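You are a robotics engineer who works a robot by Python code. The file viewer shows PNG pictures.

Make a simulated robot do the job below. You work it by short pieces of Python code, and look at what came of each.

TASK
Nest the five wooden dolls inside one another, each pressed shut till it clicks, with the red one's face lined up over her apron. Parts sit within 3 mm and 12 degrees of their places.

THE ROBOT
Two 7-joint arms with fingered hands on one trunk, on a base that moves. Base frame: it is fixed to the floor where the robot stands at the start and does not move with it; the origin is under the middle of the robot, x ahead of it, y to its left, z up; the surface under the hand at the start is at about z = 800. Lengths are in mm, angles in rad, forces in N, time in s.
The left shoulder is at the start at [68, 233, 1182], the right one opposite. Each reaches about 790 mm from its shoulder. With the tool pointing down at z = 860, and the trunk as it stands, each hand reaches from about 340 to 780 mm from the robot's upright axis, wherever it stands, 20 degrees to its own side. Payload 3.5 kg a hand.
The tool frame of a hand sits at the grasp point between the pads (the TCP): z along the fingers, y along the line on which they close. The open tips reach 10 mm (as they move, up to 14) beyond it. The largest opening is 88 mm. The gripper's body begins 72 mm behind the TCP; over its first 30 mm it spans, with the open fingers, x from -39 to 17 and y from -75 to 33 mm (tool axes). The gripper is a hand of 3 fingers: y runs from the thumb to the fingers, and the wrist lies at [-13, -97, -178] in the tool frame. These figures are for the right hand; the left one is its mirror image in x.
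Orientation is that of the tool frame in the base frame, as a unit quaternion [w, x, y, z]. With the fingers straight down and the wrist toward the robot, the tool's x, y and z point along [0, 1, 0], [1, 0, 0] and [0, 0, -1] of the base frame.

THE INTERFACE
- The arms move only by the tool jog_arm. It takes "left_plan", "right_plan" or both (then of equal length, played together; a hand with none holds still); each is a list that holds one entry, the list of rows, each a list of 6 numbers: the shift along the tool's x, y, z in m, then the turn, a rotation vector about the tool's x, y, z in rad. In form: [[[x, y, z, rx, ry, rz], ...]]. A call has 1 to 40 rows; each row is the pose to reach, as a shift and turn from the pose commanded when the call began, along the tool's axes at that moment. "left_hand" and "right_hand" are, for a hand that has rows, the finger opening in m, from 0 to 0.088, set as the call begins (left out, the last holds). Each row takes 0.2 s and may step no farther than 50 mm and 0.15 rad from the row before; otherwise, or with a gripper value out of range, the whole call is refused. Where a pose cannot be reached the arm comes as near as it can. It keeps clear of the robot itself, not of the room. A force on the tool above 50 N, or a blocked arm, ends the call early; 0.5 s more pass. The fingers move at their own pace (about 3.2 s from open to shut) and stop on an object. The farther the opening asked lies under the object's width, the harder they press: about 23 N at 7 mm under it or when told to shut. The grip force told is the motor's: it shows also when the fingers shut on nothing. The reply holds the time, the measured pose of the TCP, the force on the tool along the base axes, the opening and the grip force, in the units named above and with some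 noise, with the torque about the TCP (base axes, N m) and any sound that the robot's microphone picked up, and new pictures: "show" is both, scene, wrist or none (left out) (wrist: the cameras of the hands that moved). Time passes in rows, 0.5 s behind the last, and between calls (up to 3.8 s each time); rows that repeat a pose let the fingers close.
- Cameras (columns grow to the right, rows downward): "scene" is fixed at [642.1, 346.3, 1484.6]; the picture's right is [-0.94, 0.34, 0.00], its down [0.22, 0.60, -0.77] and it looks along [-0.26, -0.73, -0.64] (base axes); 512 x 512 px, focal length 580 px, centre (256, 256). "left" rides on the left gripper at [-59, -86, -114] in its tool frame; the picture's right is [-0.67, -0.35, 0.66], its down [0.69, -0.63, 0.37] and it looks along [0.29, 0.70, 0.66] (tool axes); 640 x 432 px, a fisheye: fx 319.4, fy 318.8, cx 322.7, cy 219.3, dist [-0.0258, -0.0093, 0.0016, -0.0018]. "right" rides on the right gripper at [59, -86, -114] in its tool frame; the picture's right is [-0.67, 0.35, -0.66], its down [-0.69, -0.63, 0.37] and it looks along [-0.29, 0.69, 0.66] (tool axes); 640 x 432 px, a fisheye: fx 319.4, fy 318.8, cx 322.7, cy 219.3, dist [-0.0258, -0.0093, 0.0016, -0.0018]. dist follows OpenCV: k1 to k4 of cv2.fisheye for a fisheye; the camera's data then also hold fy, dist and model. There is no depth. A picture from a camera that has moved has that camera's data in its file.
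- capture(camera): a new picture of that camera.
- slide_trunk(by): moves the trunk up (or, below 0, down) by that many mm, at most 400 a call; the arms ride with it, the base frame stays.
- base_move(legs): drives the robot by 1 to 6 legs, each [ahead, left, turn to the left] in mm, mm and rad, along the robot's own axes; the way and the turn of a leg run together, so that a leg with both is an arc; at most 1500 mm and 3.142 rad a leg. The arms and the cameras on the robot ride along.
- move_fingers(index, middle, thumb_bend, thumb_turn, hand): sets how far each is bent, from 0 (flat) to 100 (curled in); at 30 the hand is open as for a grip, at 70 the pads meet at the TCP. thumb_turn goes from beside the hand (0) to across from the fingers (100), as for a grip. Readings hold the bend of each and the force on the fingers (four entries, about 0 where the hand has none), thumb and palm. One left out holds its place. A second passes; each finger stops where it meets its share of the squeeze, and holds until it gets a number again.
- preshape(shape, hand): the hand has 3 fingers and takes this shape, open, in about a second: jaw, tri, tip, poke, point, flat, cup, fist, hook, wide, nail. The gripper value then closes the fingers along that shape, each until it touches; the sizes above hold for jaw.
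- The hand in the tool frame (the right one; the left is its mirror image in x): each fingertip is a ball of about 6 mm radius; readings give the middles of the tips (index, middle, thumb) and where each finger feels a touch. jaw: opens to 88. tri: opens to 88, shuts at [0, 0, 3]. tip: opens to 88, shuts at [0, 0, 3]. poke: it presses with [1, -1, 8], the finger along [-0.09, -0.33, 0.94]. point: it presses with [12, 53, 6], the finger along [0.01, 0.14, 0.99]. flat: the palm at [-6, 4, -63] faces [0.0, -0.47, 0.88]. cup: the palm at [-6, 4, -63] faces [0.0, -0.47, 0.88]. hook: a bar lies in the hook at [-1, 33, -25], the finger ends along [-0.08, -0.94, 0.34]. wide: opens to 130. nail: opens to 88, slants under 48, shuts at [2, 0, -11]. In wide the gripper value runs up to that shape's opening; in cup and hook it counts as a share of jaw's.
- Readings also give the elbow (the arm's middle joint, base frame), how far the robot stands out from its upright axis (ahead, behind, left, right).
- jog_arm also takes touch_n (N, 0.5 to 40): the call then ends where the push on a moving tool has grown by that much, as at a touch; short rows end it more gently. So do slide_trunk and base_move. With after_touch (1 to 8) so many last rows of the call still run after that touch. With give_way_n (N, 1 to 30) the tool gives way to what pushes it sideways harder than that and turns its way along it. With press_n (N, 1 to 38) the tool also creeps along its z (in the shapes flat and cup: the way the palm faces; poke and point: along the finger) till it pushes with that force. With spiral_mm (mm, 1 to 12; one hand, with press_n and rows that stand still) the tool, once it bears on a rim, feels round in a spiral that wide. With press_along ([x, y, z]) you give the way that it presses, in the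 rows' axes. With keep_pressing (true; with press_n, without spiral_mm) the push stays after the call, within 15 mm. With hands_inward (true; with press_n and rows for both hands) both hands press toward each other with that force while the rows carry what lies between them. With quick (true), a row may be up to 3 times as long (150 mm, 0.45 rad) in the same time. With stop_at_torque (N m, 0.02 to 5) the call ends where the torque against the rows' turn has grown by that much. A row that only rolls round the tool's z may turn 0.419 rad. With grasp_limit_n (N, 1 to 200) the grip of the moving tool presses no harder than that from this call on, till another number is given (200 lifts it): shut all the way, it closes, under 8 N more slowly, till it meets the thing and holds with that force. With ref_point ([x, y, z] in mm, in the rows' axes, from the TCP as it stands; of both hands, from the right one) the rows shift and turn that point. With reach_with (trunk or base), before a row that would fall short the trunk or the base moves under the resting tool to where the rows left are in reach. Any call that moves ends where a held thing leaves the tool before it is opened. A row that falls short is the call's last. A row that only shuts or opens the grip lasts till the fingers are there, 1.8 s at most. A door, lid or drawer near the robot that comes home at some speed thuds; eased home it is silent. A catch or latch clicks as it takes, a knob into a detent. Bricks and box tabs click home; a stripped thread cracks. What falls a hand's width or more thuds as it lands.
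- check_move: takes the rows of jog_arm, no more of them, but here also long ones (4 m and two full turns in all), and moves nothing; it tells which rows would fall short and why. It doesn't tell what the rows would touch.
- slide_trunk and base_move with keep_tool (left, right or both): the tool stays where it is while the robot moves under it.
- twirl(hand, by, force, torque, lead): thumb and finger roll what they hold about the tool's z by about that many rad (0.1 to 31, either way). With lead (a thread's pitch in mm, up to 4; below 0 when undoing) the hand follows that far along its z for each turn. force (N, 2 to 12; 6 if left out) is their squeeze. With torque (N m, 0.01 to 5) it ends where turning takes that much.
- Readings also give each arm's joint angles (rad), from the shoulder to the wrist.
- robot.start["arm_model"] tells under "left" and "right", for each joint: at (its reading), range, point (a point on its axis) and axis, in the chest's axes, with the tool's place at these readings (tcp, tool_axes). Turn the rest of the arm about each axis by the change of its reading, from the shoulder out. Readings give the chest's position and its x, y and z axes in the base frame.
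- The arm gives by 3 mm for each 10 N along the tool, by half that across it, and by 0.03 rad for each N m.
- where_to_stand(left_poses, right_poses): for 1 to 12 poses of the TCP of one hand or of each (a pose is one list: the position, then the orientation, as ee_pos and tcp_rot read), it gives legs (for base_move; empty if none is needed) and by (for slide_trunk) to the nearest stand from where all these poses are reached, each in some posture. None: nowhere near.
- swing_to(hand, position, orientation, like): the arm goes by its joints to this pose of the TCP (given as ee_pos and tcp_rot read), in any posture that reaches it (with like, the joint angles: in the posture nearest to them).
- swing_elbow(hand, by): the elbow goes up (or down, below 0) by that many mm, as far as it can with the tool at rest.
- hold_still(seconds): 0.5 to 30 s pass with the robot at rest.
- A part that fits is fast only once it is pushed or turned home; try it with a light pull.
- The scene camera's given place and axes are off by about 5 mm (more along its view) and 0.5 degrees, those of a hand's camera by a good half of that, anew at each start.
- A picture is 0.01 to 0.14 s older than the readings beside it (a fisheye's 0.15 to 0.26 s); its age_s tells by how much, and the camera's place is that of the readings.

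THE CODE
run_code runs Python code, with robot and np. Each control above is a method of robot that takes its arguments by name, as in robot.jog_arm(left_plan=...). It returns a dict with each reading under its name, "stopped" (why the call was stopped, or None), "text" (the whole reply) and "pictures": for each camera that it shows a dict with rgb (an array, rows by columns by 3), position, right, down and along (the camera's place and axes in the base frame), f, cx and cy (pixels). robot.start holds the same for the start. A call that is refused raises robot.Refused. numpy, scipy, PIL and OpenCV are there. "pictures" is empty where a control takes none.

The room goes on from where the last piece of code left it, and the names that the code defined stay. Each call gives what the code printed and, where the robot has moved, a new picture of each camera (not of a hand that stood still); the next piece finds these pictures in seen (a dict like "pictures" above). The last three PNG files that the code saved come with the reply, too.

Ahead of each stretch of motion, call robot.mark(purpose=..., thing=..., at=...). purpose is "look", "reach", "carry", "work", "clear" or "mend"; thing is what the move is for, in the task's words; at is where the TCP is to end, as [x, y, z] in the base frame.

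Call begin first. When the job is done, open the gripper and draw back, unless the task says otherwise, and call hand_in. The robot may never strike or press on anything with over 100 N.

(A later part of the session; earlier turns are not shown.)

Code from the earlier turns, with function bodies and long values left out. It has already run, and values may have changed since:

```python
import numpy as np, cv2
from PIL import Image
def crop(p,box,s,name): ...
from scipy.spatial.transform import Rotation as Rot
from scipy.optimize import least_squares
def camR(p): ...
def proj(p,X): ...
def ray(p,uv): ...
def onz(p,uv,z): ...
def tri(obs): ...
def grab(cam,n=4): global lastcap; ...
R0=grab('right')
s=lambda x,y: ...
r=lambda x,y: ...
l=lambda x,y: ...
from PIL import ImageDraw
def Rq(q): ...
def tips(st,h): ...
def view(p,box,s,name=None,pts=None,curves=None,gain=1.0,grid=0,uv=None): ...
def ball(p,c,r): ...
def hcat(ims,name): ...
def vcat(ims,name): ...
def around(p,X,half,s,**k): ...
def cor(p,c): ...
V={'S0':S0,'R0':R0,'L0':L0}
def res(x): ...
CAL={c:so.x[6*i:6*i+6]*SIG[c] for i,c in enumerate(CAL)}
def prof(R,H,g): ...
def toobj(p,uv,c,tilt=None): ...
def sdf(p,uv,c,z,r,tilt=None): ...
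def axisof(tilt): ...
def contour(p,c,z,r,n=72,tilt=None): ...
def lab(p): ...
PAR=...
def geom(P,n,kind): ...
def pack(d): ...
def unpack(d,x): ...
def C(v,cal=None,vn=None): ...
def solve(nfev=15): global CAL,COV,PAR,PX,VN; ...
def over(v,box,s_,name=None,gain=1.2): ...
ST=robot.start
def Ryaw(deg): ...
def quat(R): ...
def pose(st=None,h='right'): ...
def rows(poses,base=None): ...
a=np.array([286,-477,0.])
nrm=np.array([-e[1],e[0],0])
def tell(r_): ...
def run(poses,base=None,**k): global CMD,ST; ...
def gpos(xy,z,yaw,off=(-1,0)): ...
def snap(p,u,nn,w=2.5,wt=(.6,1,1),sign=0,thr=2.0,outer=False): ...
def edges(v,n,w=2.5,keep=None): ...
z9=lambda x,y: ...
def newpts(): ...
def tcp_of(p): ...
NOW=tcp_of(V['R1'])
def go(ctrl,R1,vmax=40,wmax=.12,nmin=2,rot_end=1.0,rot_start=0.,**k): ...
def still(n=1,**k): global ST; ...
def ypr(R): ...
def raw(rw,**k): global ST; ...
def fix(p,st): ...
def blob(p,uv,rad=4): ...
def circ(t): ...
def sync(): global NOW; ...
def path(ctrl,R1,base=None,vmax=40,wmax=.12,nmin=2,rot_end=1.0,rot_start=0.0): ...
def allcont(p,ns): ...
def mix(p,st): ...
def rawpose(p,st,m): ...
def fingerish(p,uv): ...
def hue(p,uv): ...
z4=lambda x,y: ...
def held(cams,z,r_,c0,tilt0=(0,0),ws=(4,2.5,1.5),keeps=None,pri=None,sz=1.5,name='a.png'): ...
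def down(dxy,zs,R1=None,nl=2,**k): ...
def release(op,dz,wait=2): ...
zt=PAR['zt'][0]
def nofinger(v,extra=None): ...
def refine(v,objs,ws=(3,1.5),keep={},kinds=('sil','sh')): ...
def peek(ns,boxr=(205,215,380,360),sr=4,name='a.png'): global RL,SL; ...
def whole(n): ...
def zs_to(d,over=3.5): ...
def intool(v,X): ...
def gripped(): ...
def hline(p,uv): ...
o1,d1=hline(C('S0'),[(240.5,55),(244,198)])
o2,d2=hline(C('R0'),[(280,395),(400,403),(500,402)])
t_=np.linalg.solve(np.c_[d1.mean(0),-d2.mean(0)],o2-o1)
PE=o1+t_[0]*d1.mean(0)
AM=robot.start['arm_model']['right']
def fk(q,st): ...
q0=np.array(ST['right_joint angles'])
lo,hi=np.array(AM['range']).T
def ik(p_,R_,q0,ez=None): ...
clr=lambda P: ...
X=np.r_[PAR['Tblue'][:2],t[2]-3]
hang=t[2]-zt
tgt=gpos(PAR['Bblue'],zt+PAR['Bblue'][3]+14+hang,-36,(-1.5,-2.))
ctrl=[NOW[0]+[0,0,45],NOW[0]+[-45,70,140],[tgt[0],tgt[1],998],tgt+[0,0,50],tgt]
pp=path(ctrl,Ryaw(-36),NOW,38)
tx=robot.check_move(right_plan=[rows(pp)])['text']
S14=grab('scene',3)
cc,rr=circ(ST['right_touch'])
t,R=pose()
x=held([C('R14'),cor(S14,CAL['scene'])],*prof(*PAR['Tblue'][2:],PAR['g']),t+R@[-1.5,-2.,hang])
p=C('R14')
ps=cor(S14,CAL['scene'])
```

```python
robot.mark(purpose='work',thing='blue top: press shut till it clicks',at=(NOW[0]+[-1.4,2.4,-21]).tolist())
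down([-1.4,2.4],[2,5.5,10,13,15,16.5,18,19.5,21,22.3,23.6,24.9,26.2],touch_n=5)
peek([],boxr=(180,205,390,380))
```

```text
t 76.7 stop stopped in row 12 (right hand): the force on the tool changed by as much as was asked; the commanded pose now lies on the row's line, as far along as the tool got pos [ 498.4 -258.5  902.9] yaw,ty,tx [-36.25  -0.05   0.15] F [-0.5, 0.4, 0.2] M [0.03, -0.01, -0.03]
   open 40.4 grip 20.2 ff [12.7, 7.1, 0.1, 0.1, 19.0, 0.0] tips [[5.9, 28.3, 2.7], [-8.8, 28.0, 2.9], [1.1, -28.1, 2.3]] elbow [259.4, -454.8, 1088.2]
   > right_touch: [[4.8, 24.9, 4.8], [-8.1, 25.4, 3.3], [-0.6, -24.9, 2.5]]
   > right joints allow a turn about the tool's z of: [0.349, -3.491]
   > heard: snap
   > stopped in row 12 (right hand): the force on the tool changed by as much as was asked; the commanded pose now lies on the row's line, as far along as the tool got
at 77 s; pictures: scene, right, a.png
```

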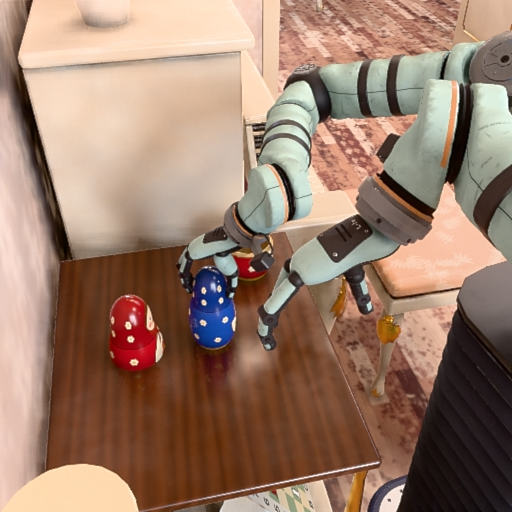

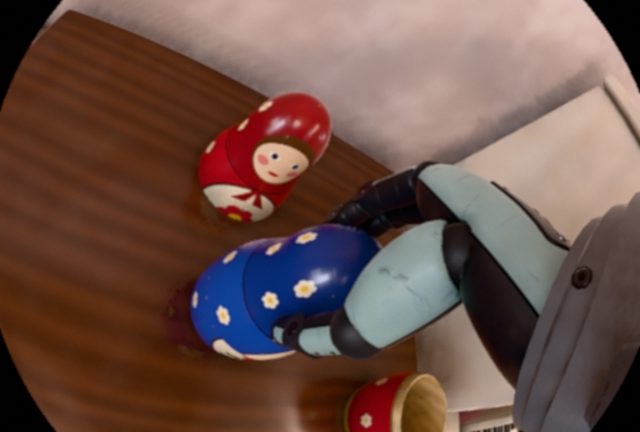

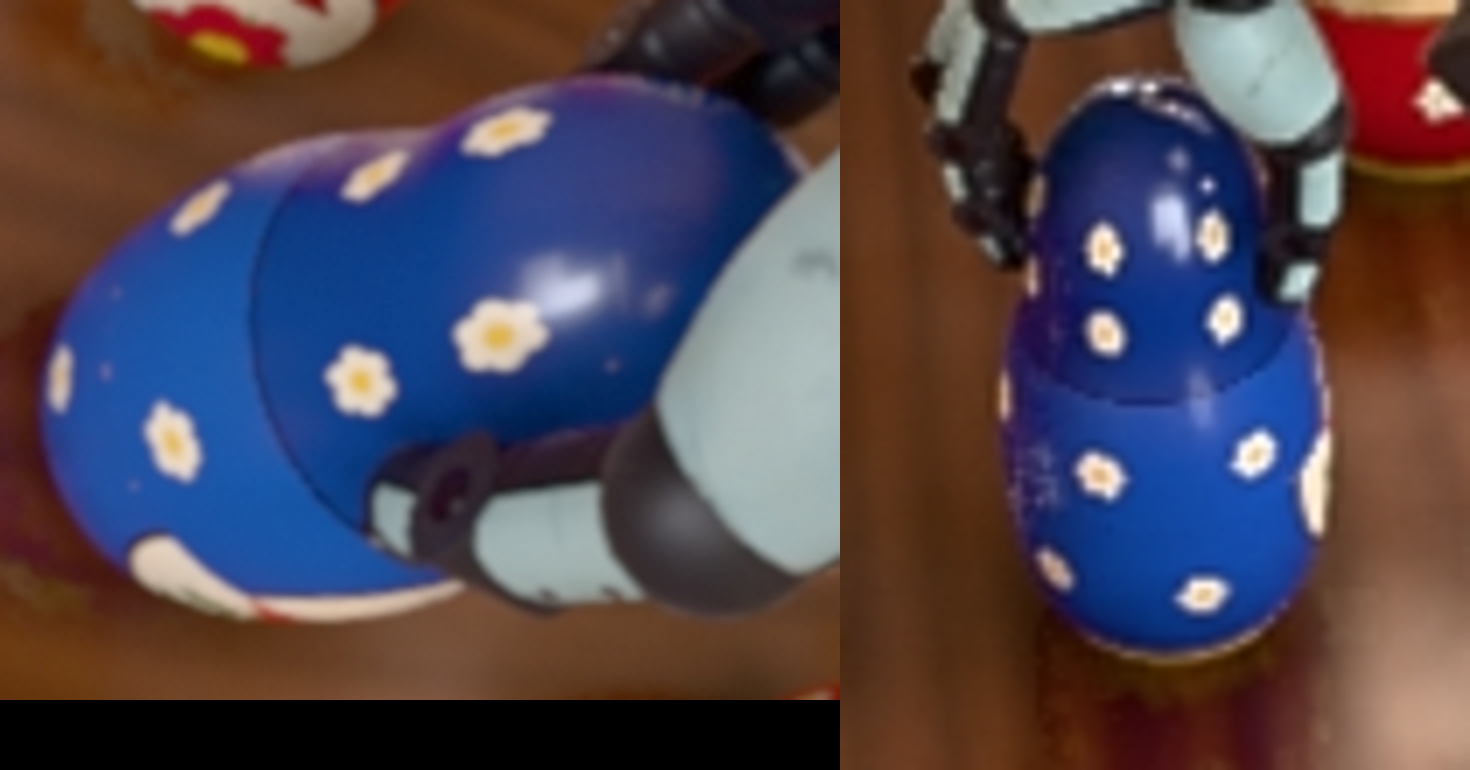

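```python
V['R15']=RL
zseat=NOW[0][2]
robot.mark(purpose='work',thing='blue doll: light pull to check the fit',at=(NOW[0]+[0,0,14]).tolist())
down([0,0],[-3,-9,-13,-14])
peek(['Bblue'],boxr=(180,205,390,380))
def unwrap(p,c,z,r_,tilt=None,a0=0,a1=360,k=4,kz=4):
    zz=np.arange(z.max(),z.min(),-1/kz); rr=np.interp(zz,z,r_); an=np.radians(np.arange(a0,a1,1/k))
    X=np.stack([rr[:,None]*np.cos(an),rr[:,None]*np.sin(an),zz[:,None]+0*an],-1)
    N=np.stack([np.cos(an)+0*zz[:,None],np.sin(an)+0*zz[:,None],-np.gradient(rr,zz)[:,None]+0*an],-1)
    if tilt is not None: X=X@Rot.from_rotvec([tilt[0],tilt[1],0]).as_matrix().T
    X=X+c; u=proj(p,X.reshape(-1,3)).reshape(*X.shape[:2],2).astype(np.float32)
    im=cv2.remap(p['rgb'],u[...,0],u[...,1],cv2.INTER_CUBIC); im[((p['position']-X)*N).sum(-1)<0]=0
    im=Image.fromarray(im); d=ImageDraw.Draw(im)
    for a_ in range(a0,a1,10): d.line([(a_-a0)*k,0,(a_-a0)*k,6],fill=(0,255,255)); d.text(((a_-a0)*k+1,6),str(a_),fill=(0,255,255))
    return im
zr,rr_=whole('red'); hb=PAR['Bred'][3]-PAR['lip'][1]
mt=(zr>=0)&(zr<88); mb=zr<=0
cT=np.r_[PAR['Tred'][:2],zt]; cB=np.r_[PAR['Bred'][:2],zt+hb]
vcat([unwrap(C(v),cT,zr[mt],rr_[mt],kz=3) for v in ('S0','R0','L0','R14')],'b.png')
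vcat([unwrap(C(v),cB,zr[mb],rr_[mb],kz=3) for v in ('S0','R0','R6','R14')],'c.png')
```

```text
t 77.7 stop None pos [ 499.1 -258.1  916.9] yaw,ty,tx [-36.25  -0.05   0.15] F [0.2, 0.5, -1.5] M [0.03, -0.02, 0.01]
   open 40.4 grip 20.1 ff [12.4, 7.1, 0.1, 0.0, 18.5, 0.1] tips [[5.9, 28.3, 2.7], [-8.8, 28.0, 2.9], [1.1, -28.1, 2.3]] elbow [263.3, -454.6, 1097.2]
   > right_touch: [[4.7, 26.1, 3.3], [-8.0, 24.7, 2.7], [0.2, -24.8, 2.9]]
   > right joints allow a turn about the tool's z of: [0.349, -3.316]
at 78 s; pictures: scene, right, a.png, b.png, c.png
```

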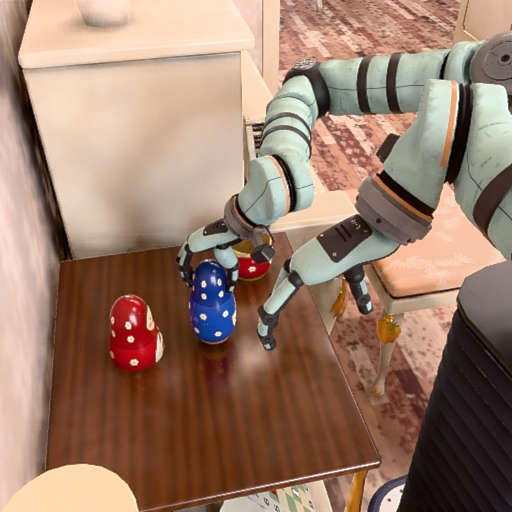

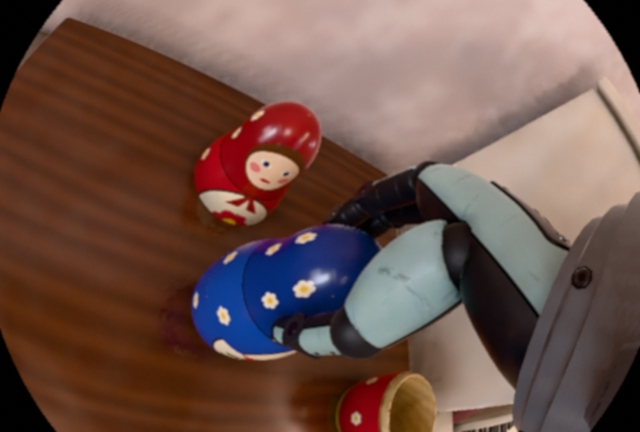

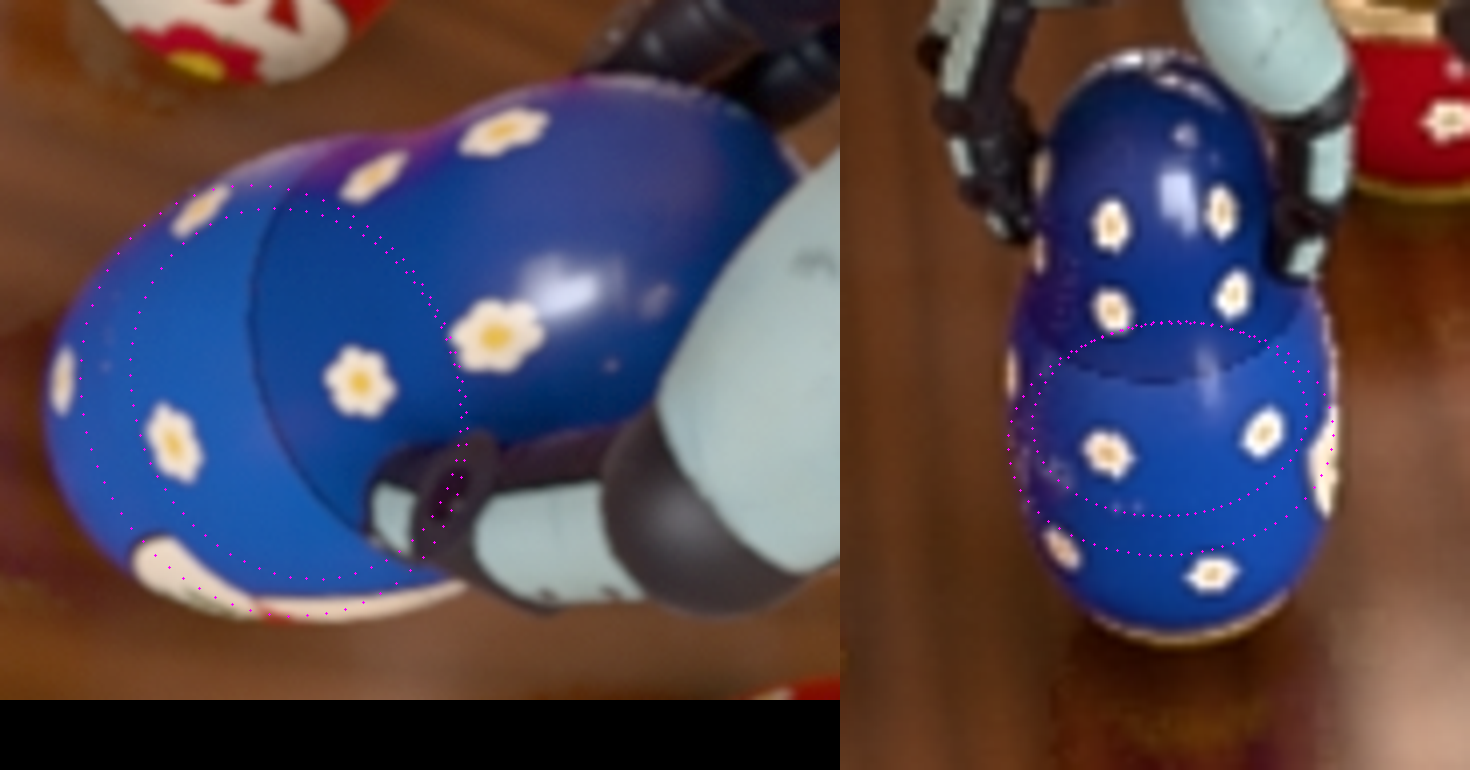

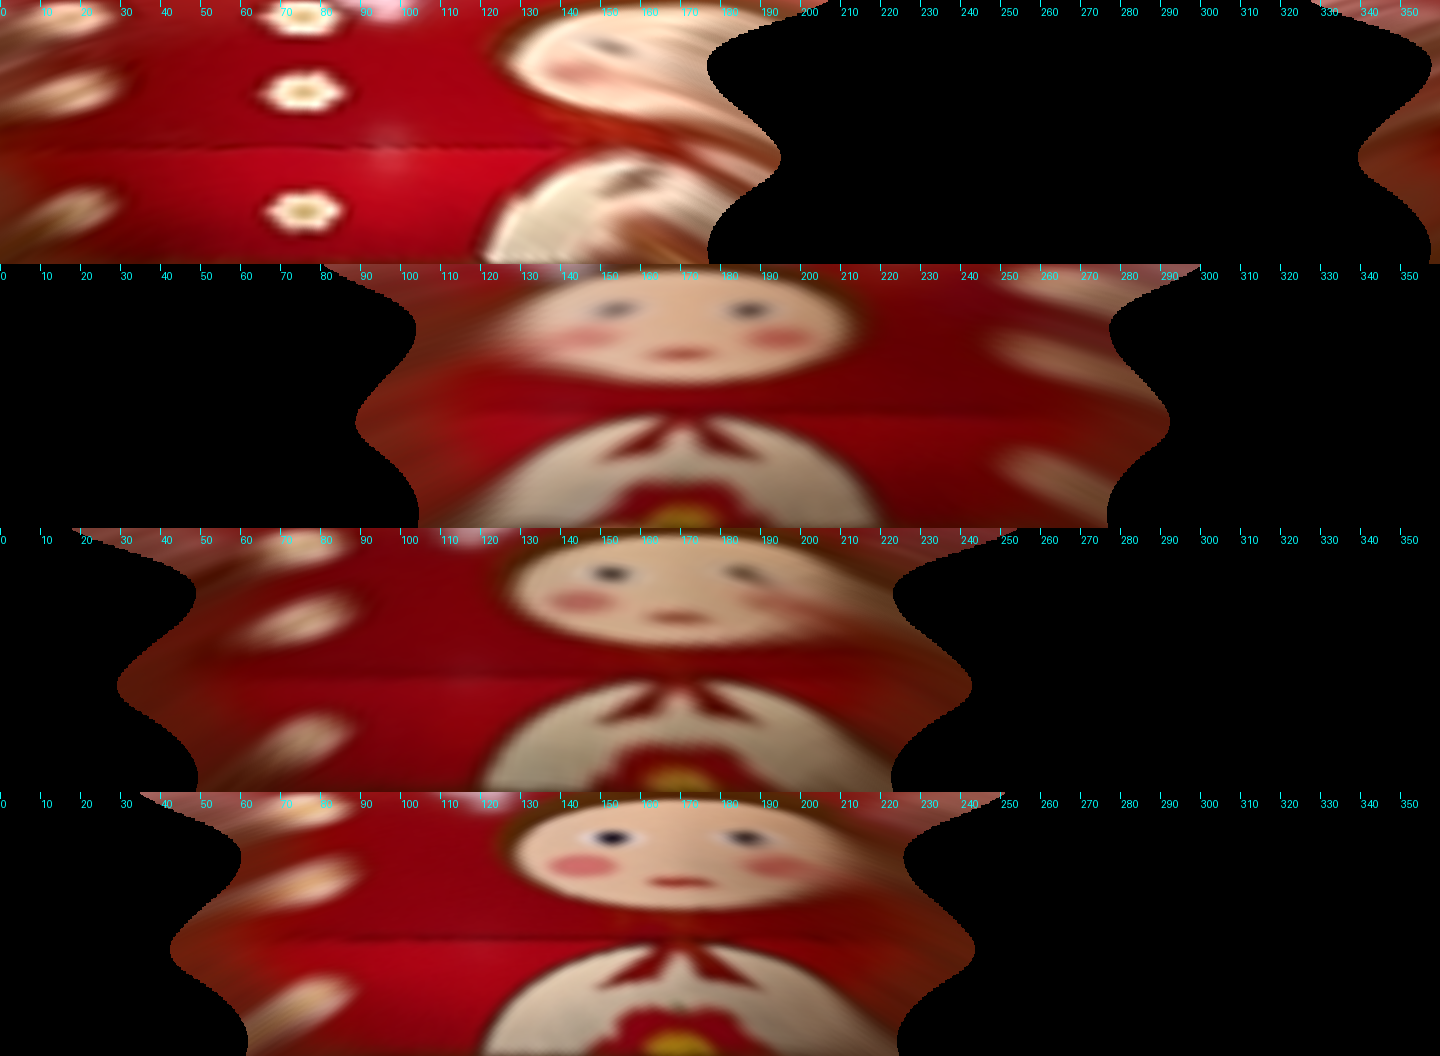

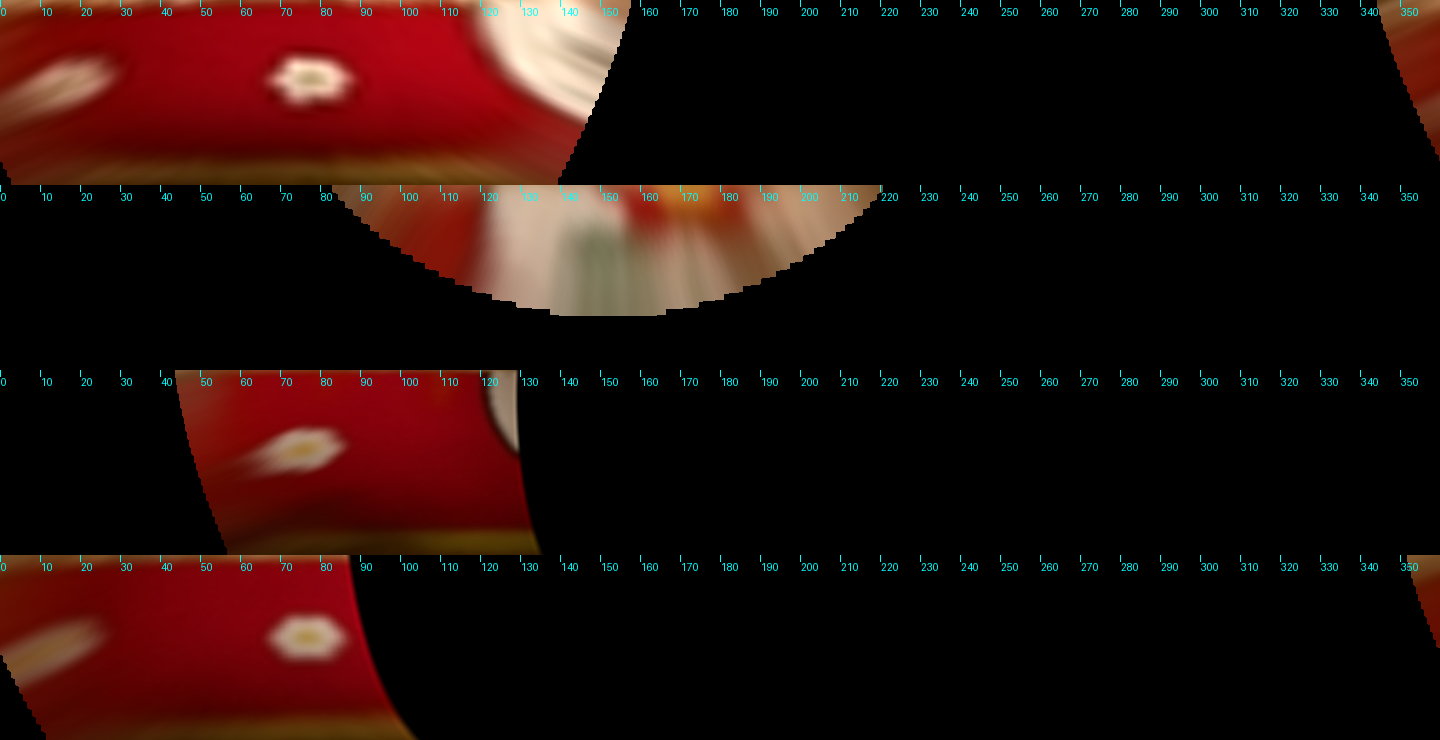

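```python
tgt=gpos(PAR['Bred'],zseat+PAR['Bred'][3]+8,-30,(-2.0,-1.0))
ctrl=[NOW[0]+[-12,-14,72],tgt+[0,0,24],tgt]
pp=path(ctrl,Ryaw(-30),NOW,34); print(np.array([p for p,_ in pp]).T)
tx=robot.check_move(right_plan=[rows(pp)])['text']; print(tx[:80]); assert tx.startswith('every')
q=np.array(ST['right_joint angles'])
for p_,R_ in pp[1::3]:
    q,e_=ik(p_,R_,q); print(fk(q,ST)[0][3],q)
robot.mark(purpose='carry',thing='blue doll into the red bottom',at=tgt.tolist())
go(ctrl,-30,vmax=34)
V['R16']=mix(grab('right',3),ST); S16=grab('scene',3)
E=refine('R16',['Bred','Tred'],keep={'Bred':lambda e:e[:,0]<192},kinds=('sh','in','sil'))
cc,rr=circ(ST['right_touch']); t,R=pose(); print(cc,t+R@cc)
x=held([C('R16'),cor(S16,CAL['scene'])],*whole('blue'),t+R@[-2,-1,hang])
print(PAR['Bred'][:2]-x[:2])
p=C('R16'); ps=cor(S16,CAL['scene'])
hcat([view(p,(145,235,320,390),5,uv=allcont(p,['Bred']),gain=1.3),view(ps,(212,170,287,285),7,uv=allcont(ps,['Bred']))],'b.png')
```

```text
[[ 497.92  493.31  483.14  466.73  447.41  429.12  413.86  402.43  395.37  392.69  392.25  392.23  392.23]
 [-259.48 -265.05 -277.66 -298.36 -323.   -346.43 -366.   -380.64 -389.7  -393.14 -393.7  -393.73 -393.73]
 [ 923.37  941.75  965.25  984.37  994.01  996.76  996.73  993.97  988.64  982.75  979.41  978.41  978.32]]
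every row is in reach
right fingertips at the last pose, as now bent (base frame
[ 256.78 -464.3  1110.17] [ 1.02  1.13 -0.91  2.09  1.47 -2.12  2.4 ]
[ 189.52 -513.34 1169.22] [ 0.94  1.46 -0.75  2.28  1.58 -1.95  2.24]
[ 105.65 -527.09 1245.89] [ 0.81  1.85 -0.78  2.38  1.44 -1.46  2.  ]
[  92.55 -525.09 1257.95] [ 0.75  1.91 -0.82  2.4   1.34 -1.32  1.97]
rows 13 to [ 392.23 -393.73  978.32]
t 80.8 stop None pos [ 393.7 -392.7  978.1] yaw,ty,tx [-29.74   0.1   -0.06] F [-0.1, -0.5, -0.8] M [0.04, -0.05, -0.01]
   open 40.4 grip 19.8 ff [12.4, 7.0, 0.0, 0.0, 18.5, 0.0] tips [[5.9, 28.3, 2.7], [-8.8, 28.0, 2.9], [1.1, -28.1, 2.3]] elbow [90.1, -525.4, 1258.3]
   > right_touch: [[4.3, 25.0, 3.4], [-7.3, 25.3, 2.4], [0.9, -24.8, 2.9]]
   > right joints allow a turn about the tool's z of: [0.698, -0.524]
view shift [ 0.75  0.49 -0.27  1.26 -1.44 -2.12] [-0.32 -0.3   0.27] {('Bred', 'in'): (20, np.float64(0.28)), ('Bred', 'sh'): (24, np.float64(0.29)), ('Tred', 'sil'): (72, np.float64(0.41))}
[-2.14  0.42  2.9 ] [ 393.   -394.77  975.2 ]
base [ 391.05 -394.98  926.89] tilt deg [ 0.21 -0.05] sd [0.16 0.3  0.57 0.58 0.42] [78, 77]
[-0.69  0.02]
at 81 s; pictures: scene, right, a.png, b.png
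```

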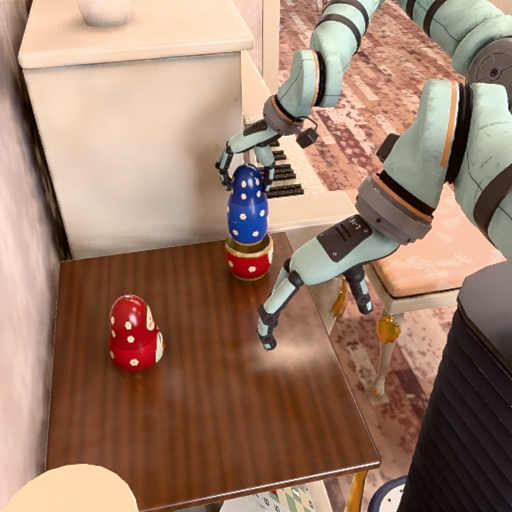

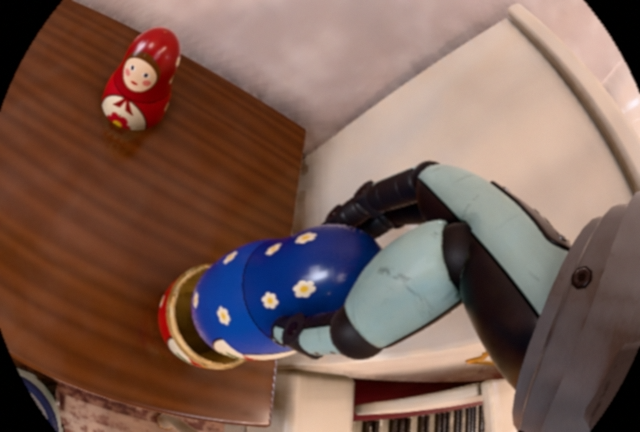

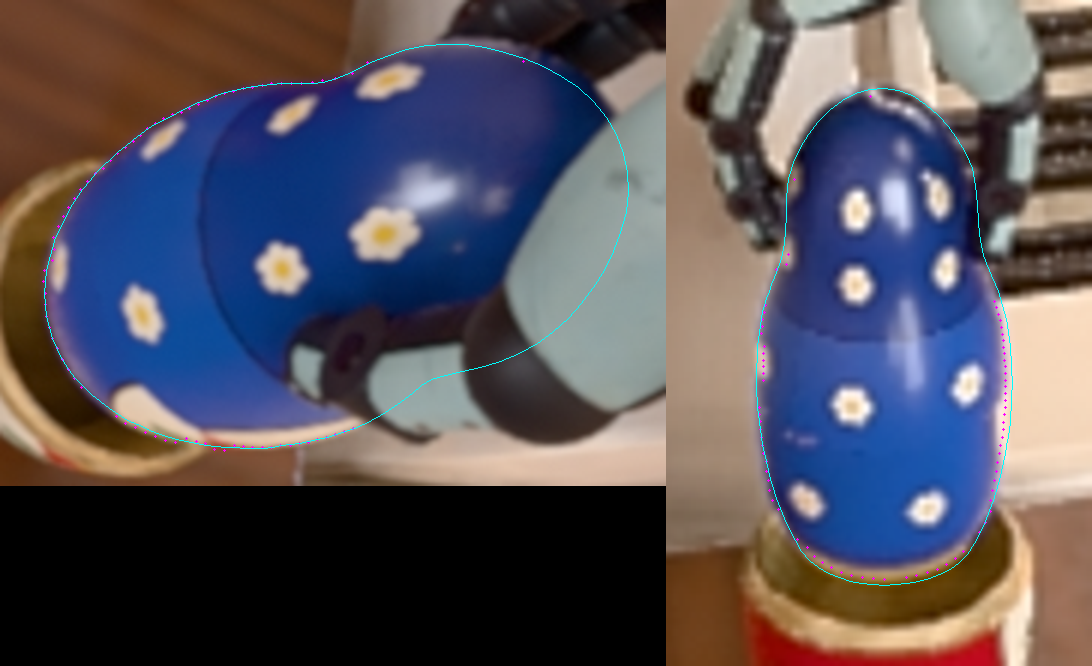

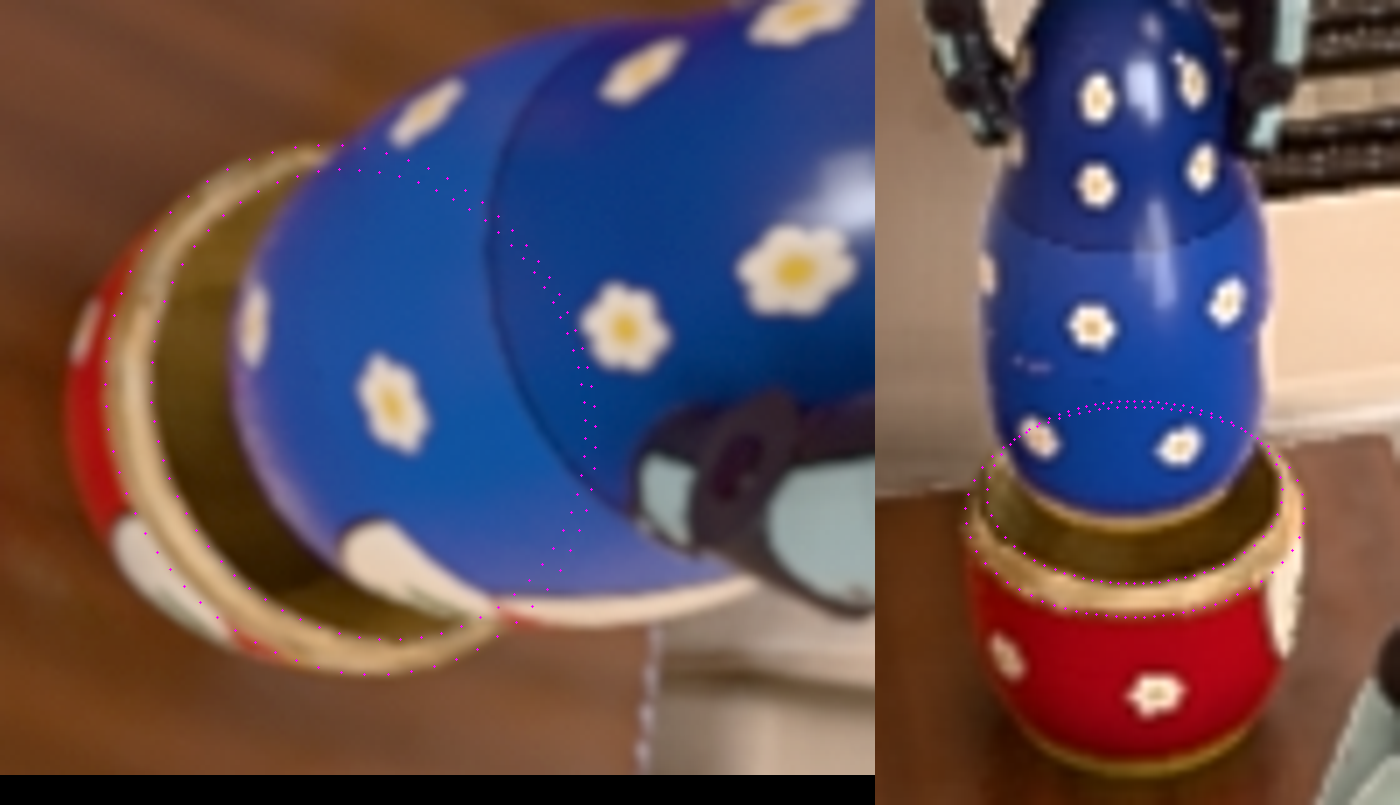

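```python
d=NOW[0][2]-(zseat+4.3)
robot.mark(purpose='carry',thing='blue doll into the red bottom',at=(NOW[0]+[-.6,0,-d]).tolist())
down([-.6,-.1],zs_to(d,4.5),touch_n=3.5)
peek(['Bred'],boxr=(165,205,390,390))
```

```text
t 85.4 stop stopped in row 20 (right hand): the force on the tool changed by as much as was asked; the commanded pose now lies on the row's line, as far along as the tool got pos [ 392.3 -393.2  908.8] yaw,ty,tx [-29.74   0.1   -0.06] F [0.1, 1.5, 0.1] M [0.0, 0.02, 0.0]
   open 40.0 grip 19.8 ff [12.1, 7.3, 0.0, 0.0, 19.1, 0.0] tips [[5.9, 28.3, 2.7], [-10.2, 29.0, 3.1], [0.0, -28.1, 3.0]] elbow [105.0, -533.9, 1205.9]
   > right_touch: [[4.9, 25.1, 3.6], [-9.3, 25.4, 4.0], [-1.6, -25.5, 2.9]]
   > right joints allow a turn about the tool's z of: [0.698, -0.698]
   > stopped in row 20 (right hand): the force on the tool changed by as much as was asked; the commanded pose now lies on the row's line, as far along as the tool got
at 85 s; pictures: scene, right, a.png
```

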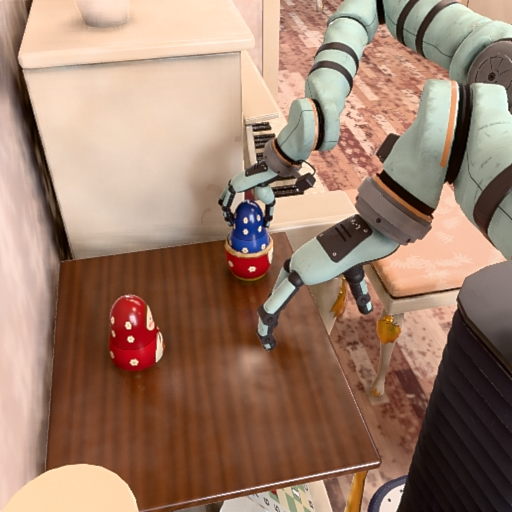

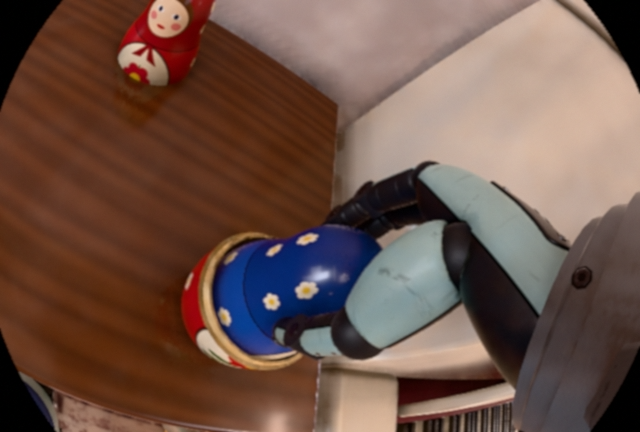

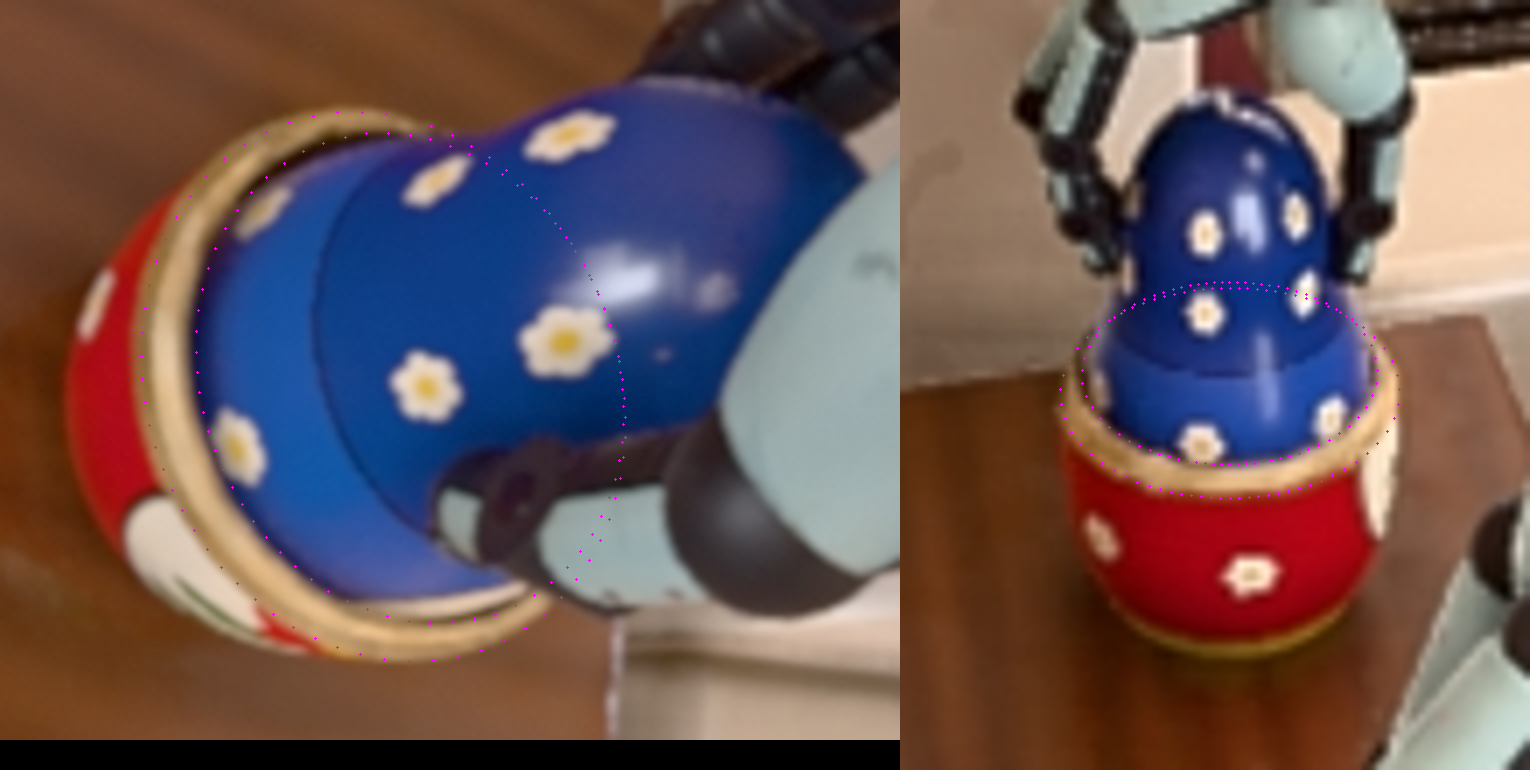

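```python
robot.mark(purpose='clear',thing='blue doll',at=(NOW[0]+[0,0,56]).tolist())
release(.084,56,wait=3)
tgt=gpos(PAR['Tred'],zt+.555*PAR['Tred'][3]+3.2,-18,(-1.4,-1.0))
ctrl=[NOW[0]+[16,10,12],[tgt[0],tgt[1],965],tgt+[0,0,55],tgt]
tx=robot.check_move(right_plan=[rows(path(ctrl,Ryaw(-18),NOW,40,rot_end=.6))])['text']; assert tx.startswith('every'),tx
robot.mark(purpose='reach',thing='red top',at=tgt.tolist())
go(ctrl,-18,vmax=40,rot_end=.6)
V['R17']=mix(grab('right',3),ST); S17=grab('scene',3)
E=refine('R17',['Tred'],ws=(4,2,1.5),keep={'Tred':nofinger('R17')})
t,R=pose(); X=np.r_[PAR['Tred'][:2],t[2]-3]; print(R.T@(X-t),intool('R17',X))
peek(['Tred'],boxr=(170,195,410,385))
ps=cor(S17,CAL['scene'])
u,_=contour(ps,np.r_[PAR['Bred'][:2],zt+4+PAR['Bblue'][3]-PAR['lip'][1]],*prof(*PAR['Tblue'][2:],PAR['g']))
view(ps,(212,185,287,285),8,'b.png',uv=np.r_[u,allcont(ps,['Bred'])])
```

```text
t 88.3 stop None pos [ 392.9 -392.8  964.3] yaw,ty,tx [-29.74  -0.06  -0.1 ] F [0.5, 0.4, 0.1] M [0.02, -0.01, 0.01]
   open 79.9 grip 0.0 ff [0.1, 0.0, 0.1, 0.0, 0.0, 0.0] tips [[4.9, 43.6, 3.5], [-9.8, 47.3, 3.1], [0.4, -48.6, 2.1]] elbow [96.5, -524.5, 1247.6]
   > right joints allow a turn about the tool's z of: [0.698, -0.524]
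rows 18 to [ 618.21 -275.7   863.63]
t 92.2 stop None pos [ 617.7 -277.8  860.5] yaw,ty,tx [-17.98   0.19  -0.13] F [-0.1, -0.4, 0.4] M [0.02, -0.05, 0.0]
   open 79.9 grip 0.1 ff [0.1, 0.1, 0.1, 0.0, 0.0, 0.0] tips [[4.9, 43.6, 3.5], [-9.8, 47.3, 3.1], [0.4, -48.6, 2.1]] elbow [275.4, -419.5, 1055.8]
   > right joints allow a turn about the tool's z of: [1.571, -1.745]
view shift [ 2.13 -0.71  1.07 -0.45 -1.18  0.24] [ 0.8  -0.98  0.52] {('Tred', 'sil'): (38, np.float64(0.21))}
[ 0.76 -1.16  3.  ] [ 1.8 -1.9  3.8]
at 92 s; pictures: scene, right, a.png, b.png
```

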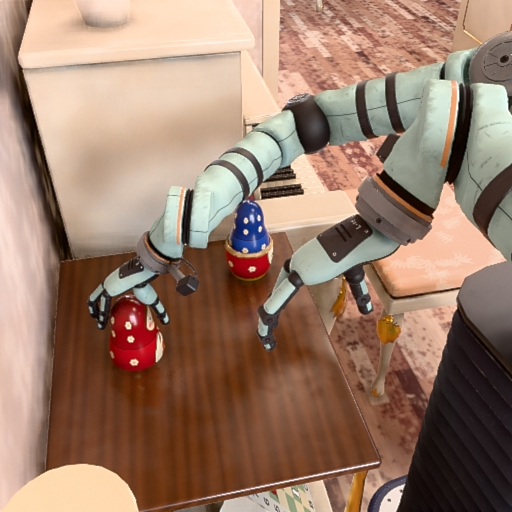

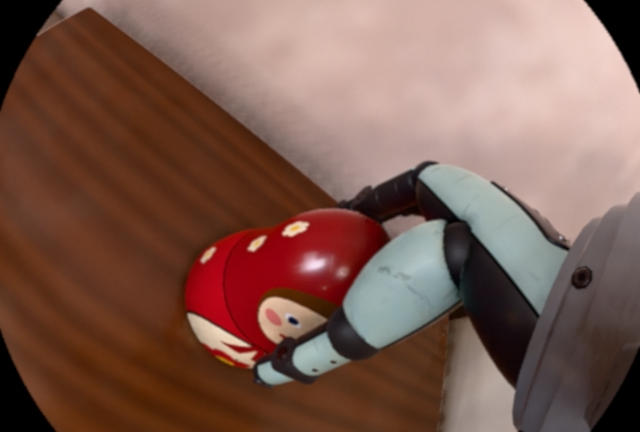

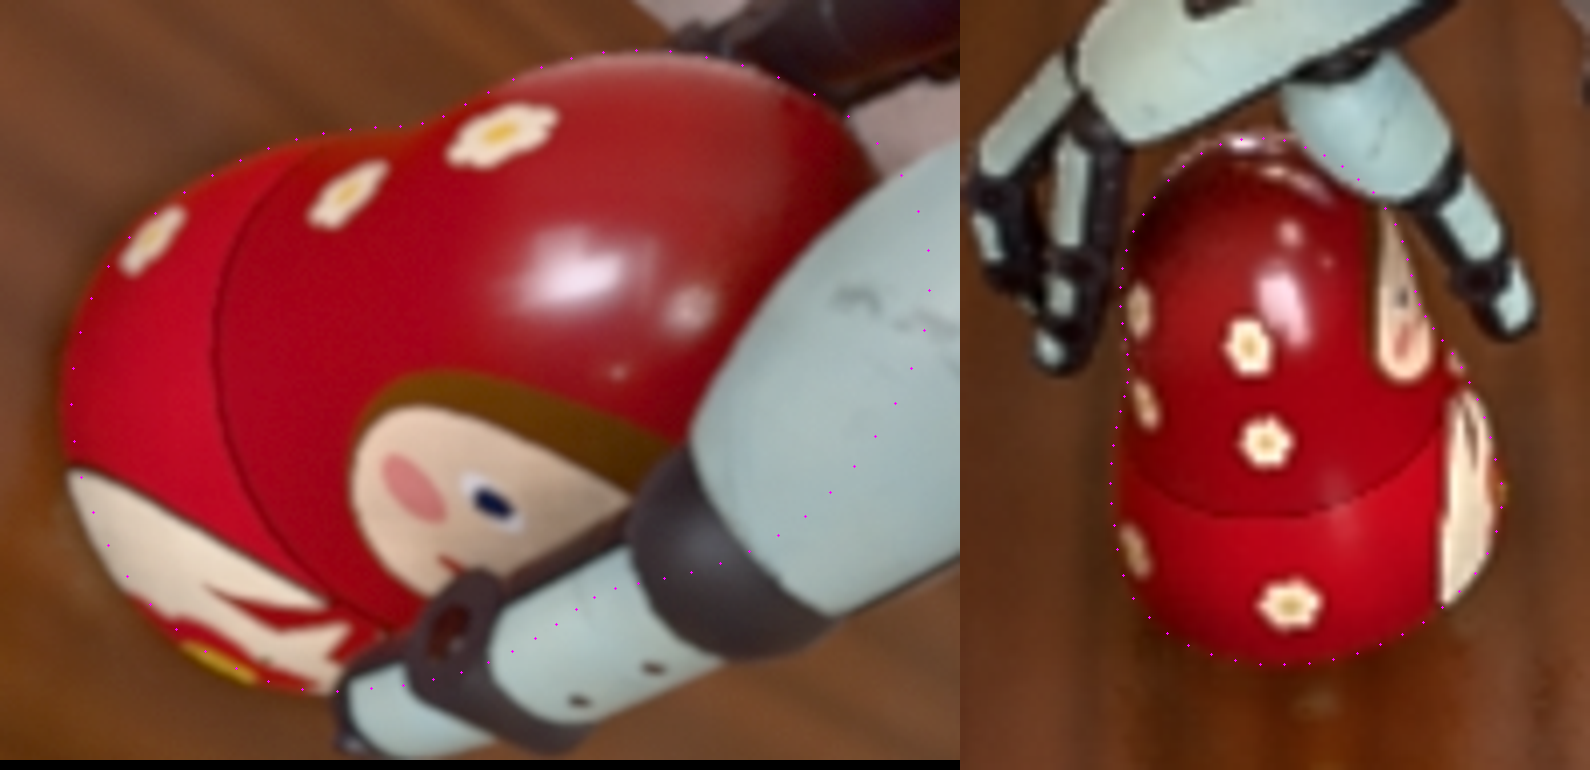

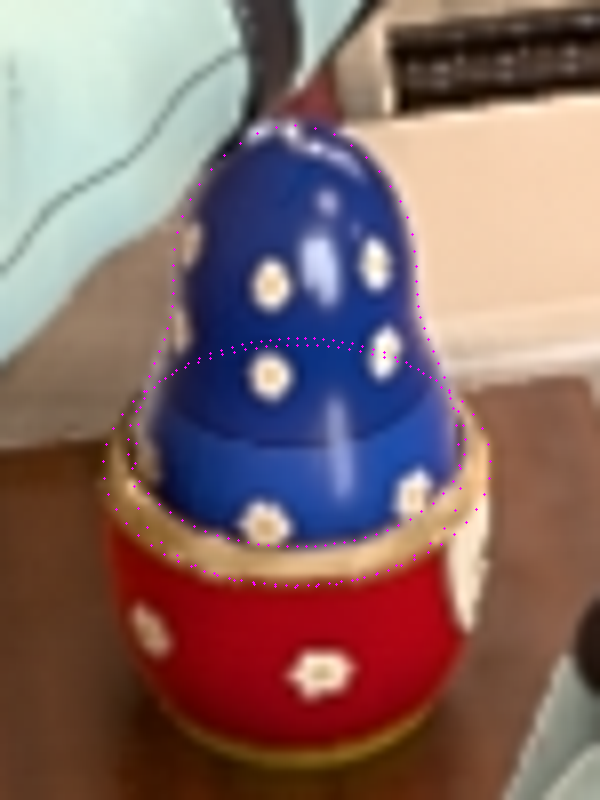

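```python
raw([[.0026,0,-.0015,0,0,0]]*6,right_hand=0.0,grasp_limit_n=20)
assert gripped()
cc,rr=circ(ST['right_touch']); t,R=pose(); print(cc,rr,t+R@cc); hang=t[2]-zt
peek(['Tred'],boxr=(170,195,410,385))
y1=ypr(R)[0]+.8
tgt=gpos(PAR['Bred'],zt+PAR['Bred'][3]+15+hang,y1,(-1.5,-1.2))
ctrl=[NOW[0]+[0,0,50],NOW[0]+[-70,-36,162],[tgt[0],tgt[1],1032],tgt+[0,0,70],tgt]
pp=path(ctrl,Ryaw(y1),NOW,40); print(np.array([p for p,_ in pp]).T)
print(robot.check_move(right_plan=[rows(pp)])['text'][:200])
vcat([unwrap(cor(q,CAL[c]),cT,zr[mt],rr_[mt],kz=3) for q,c in ((SL,'scene'),(RL,'right'))],'b.png')
```

```text
t 93.9 stop None pos [ 619.  -275.1  863.3] yaw,ty,tx [-17.98   0.19  -0.13] F [-0.4, 0.0, 0.0] M [0.02, 0.04, 0.03]
   open 58.6 grip 20.7 ff [7.1, 7.7, 0.0, 0.1, 15.2, 0.0] tips [[5.0, 37.3, 5.8], [-9.6, 36.3, 2.3], [1.3, -29.9, 2.6]] elbow [280.6, -415.0, 1058.6]
   > left_mean force: [-0.19, 0.03, -0.08]
   > right_mean force: [0.04, 0.29, -0.02]
   > right_touch: [[4.4, 31.7, -11.0], [-9.4, 32.7, 4.0], [0.3, -26.0, 3.7]]
   > right joints allow a turn about the tool's z of: [1.571, -1.745]
[-4.59  3.34 -1.1 ] 29.748054271367227 [ 620.77 -280.5   864.41]
[[ 618.93  617.83  613.47  603.9   588.72  567.59  539.13  506.97  474.75  444.57  417.39  393.93  391.95  391.95  391.95  391.95  391.95  391.95
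   391.95  391.95  391.95  391.95]
 [-275.13 -275.7  -277.94 -282.87 -290.67 -301.59 -316.42 -333.28 -350.24 -366.14 -380.47 -392.84 -393.88 -393.88 -393.88 -393.88 -393.88 -393.88
  -393.88 -393.88 -393.88 -393.88]
 [ 867.7   881.77  904.    931.57  961.51  990.29 1011.6  1023.69 1028.43 1029.49 1029.4  1026.15 1004.6   986.21  971.91  961.37  954.13  949.59
   947.12  946.05  945.74  945.72]]
every row is in reach
right fingertips at the last pose, as now bent (base frame): [[427.0, -400.0, 941.0], [422.0, -414.0, 943.0], [362.0, -384.0, 943.0]]
at 94 s; pictures: scene, right, a.png, b.png
```

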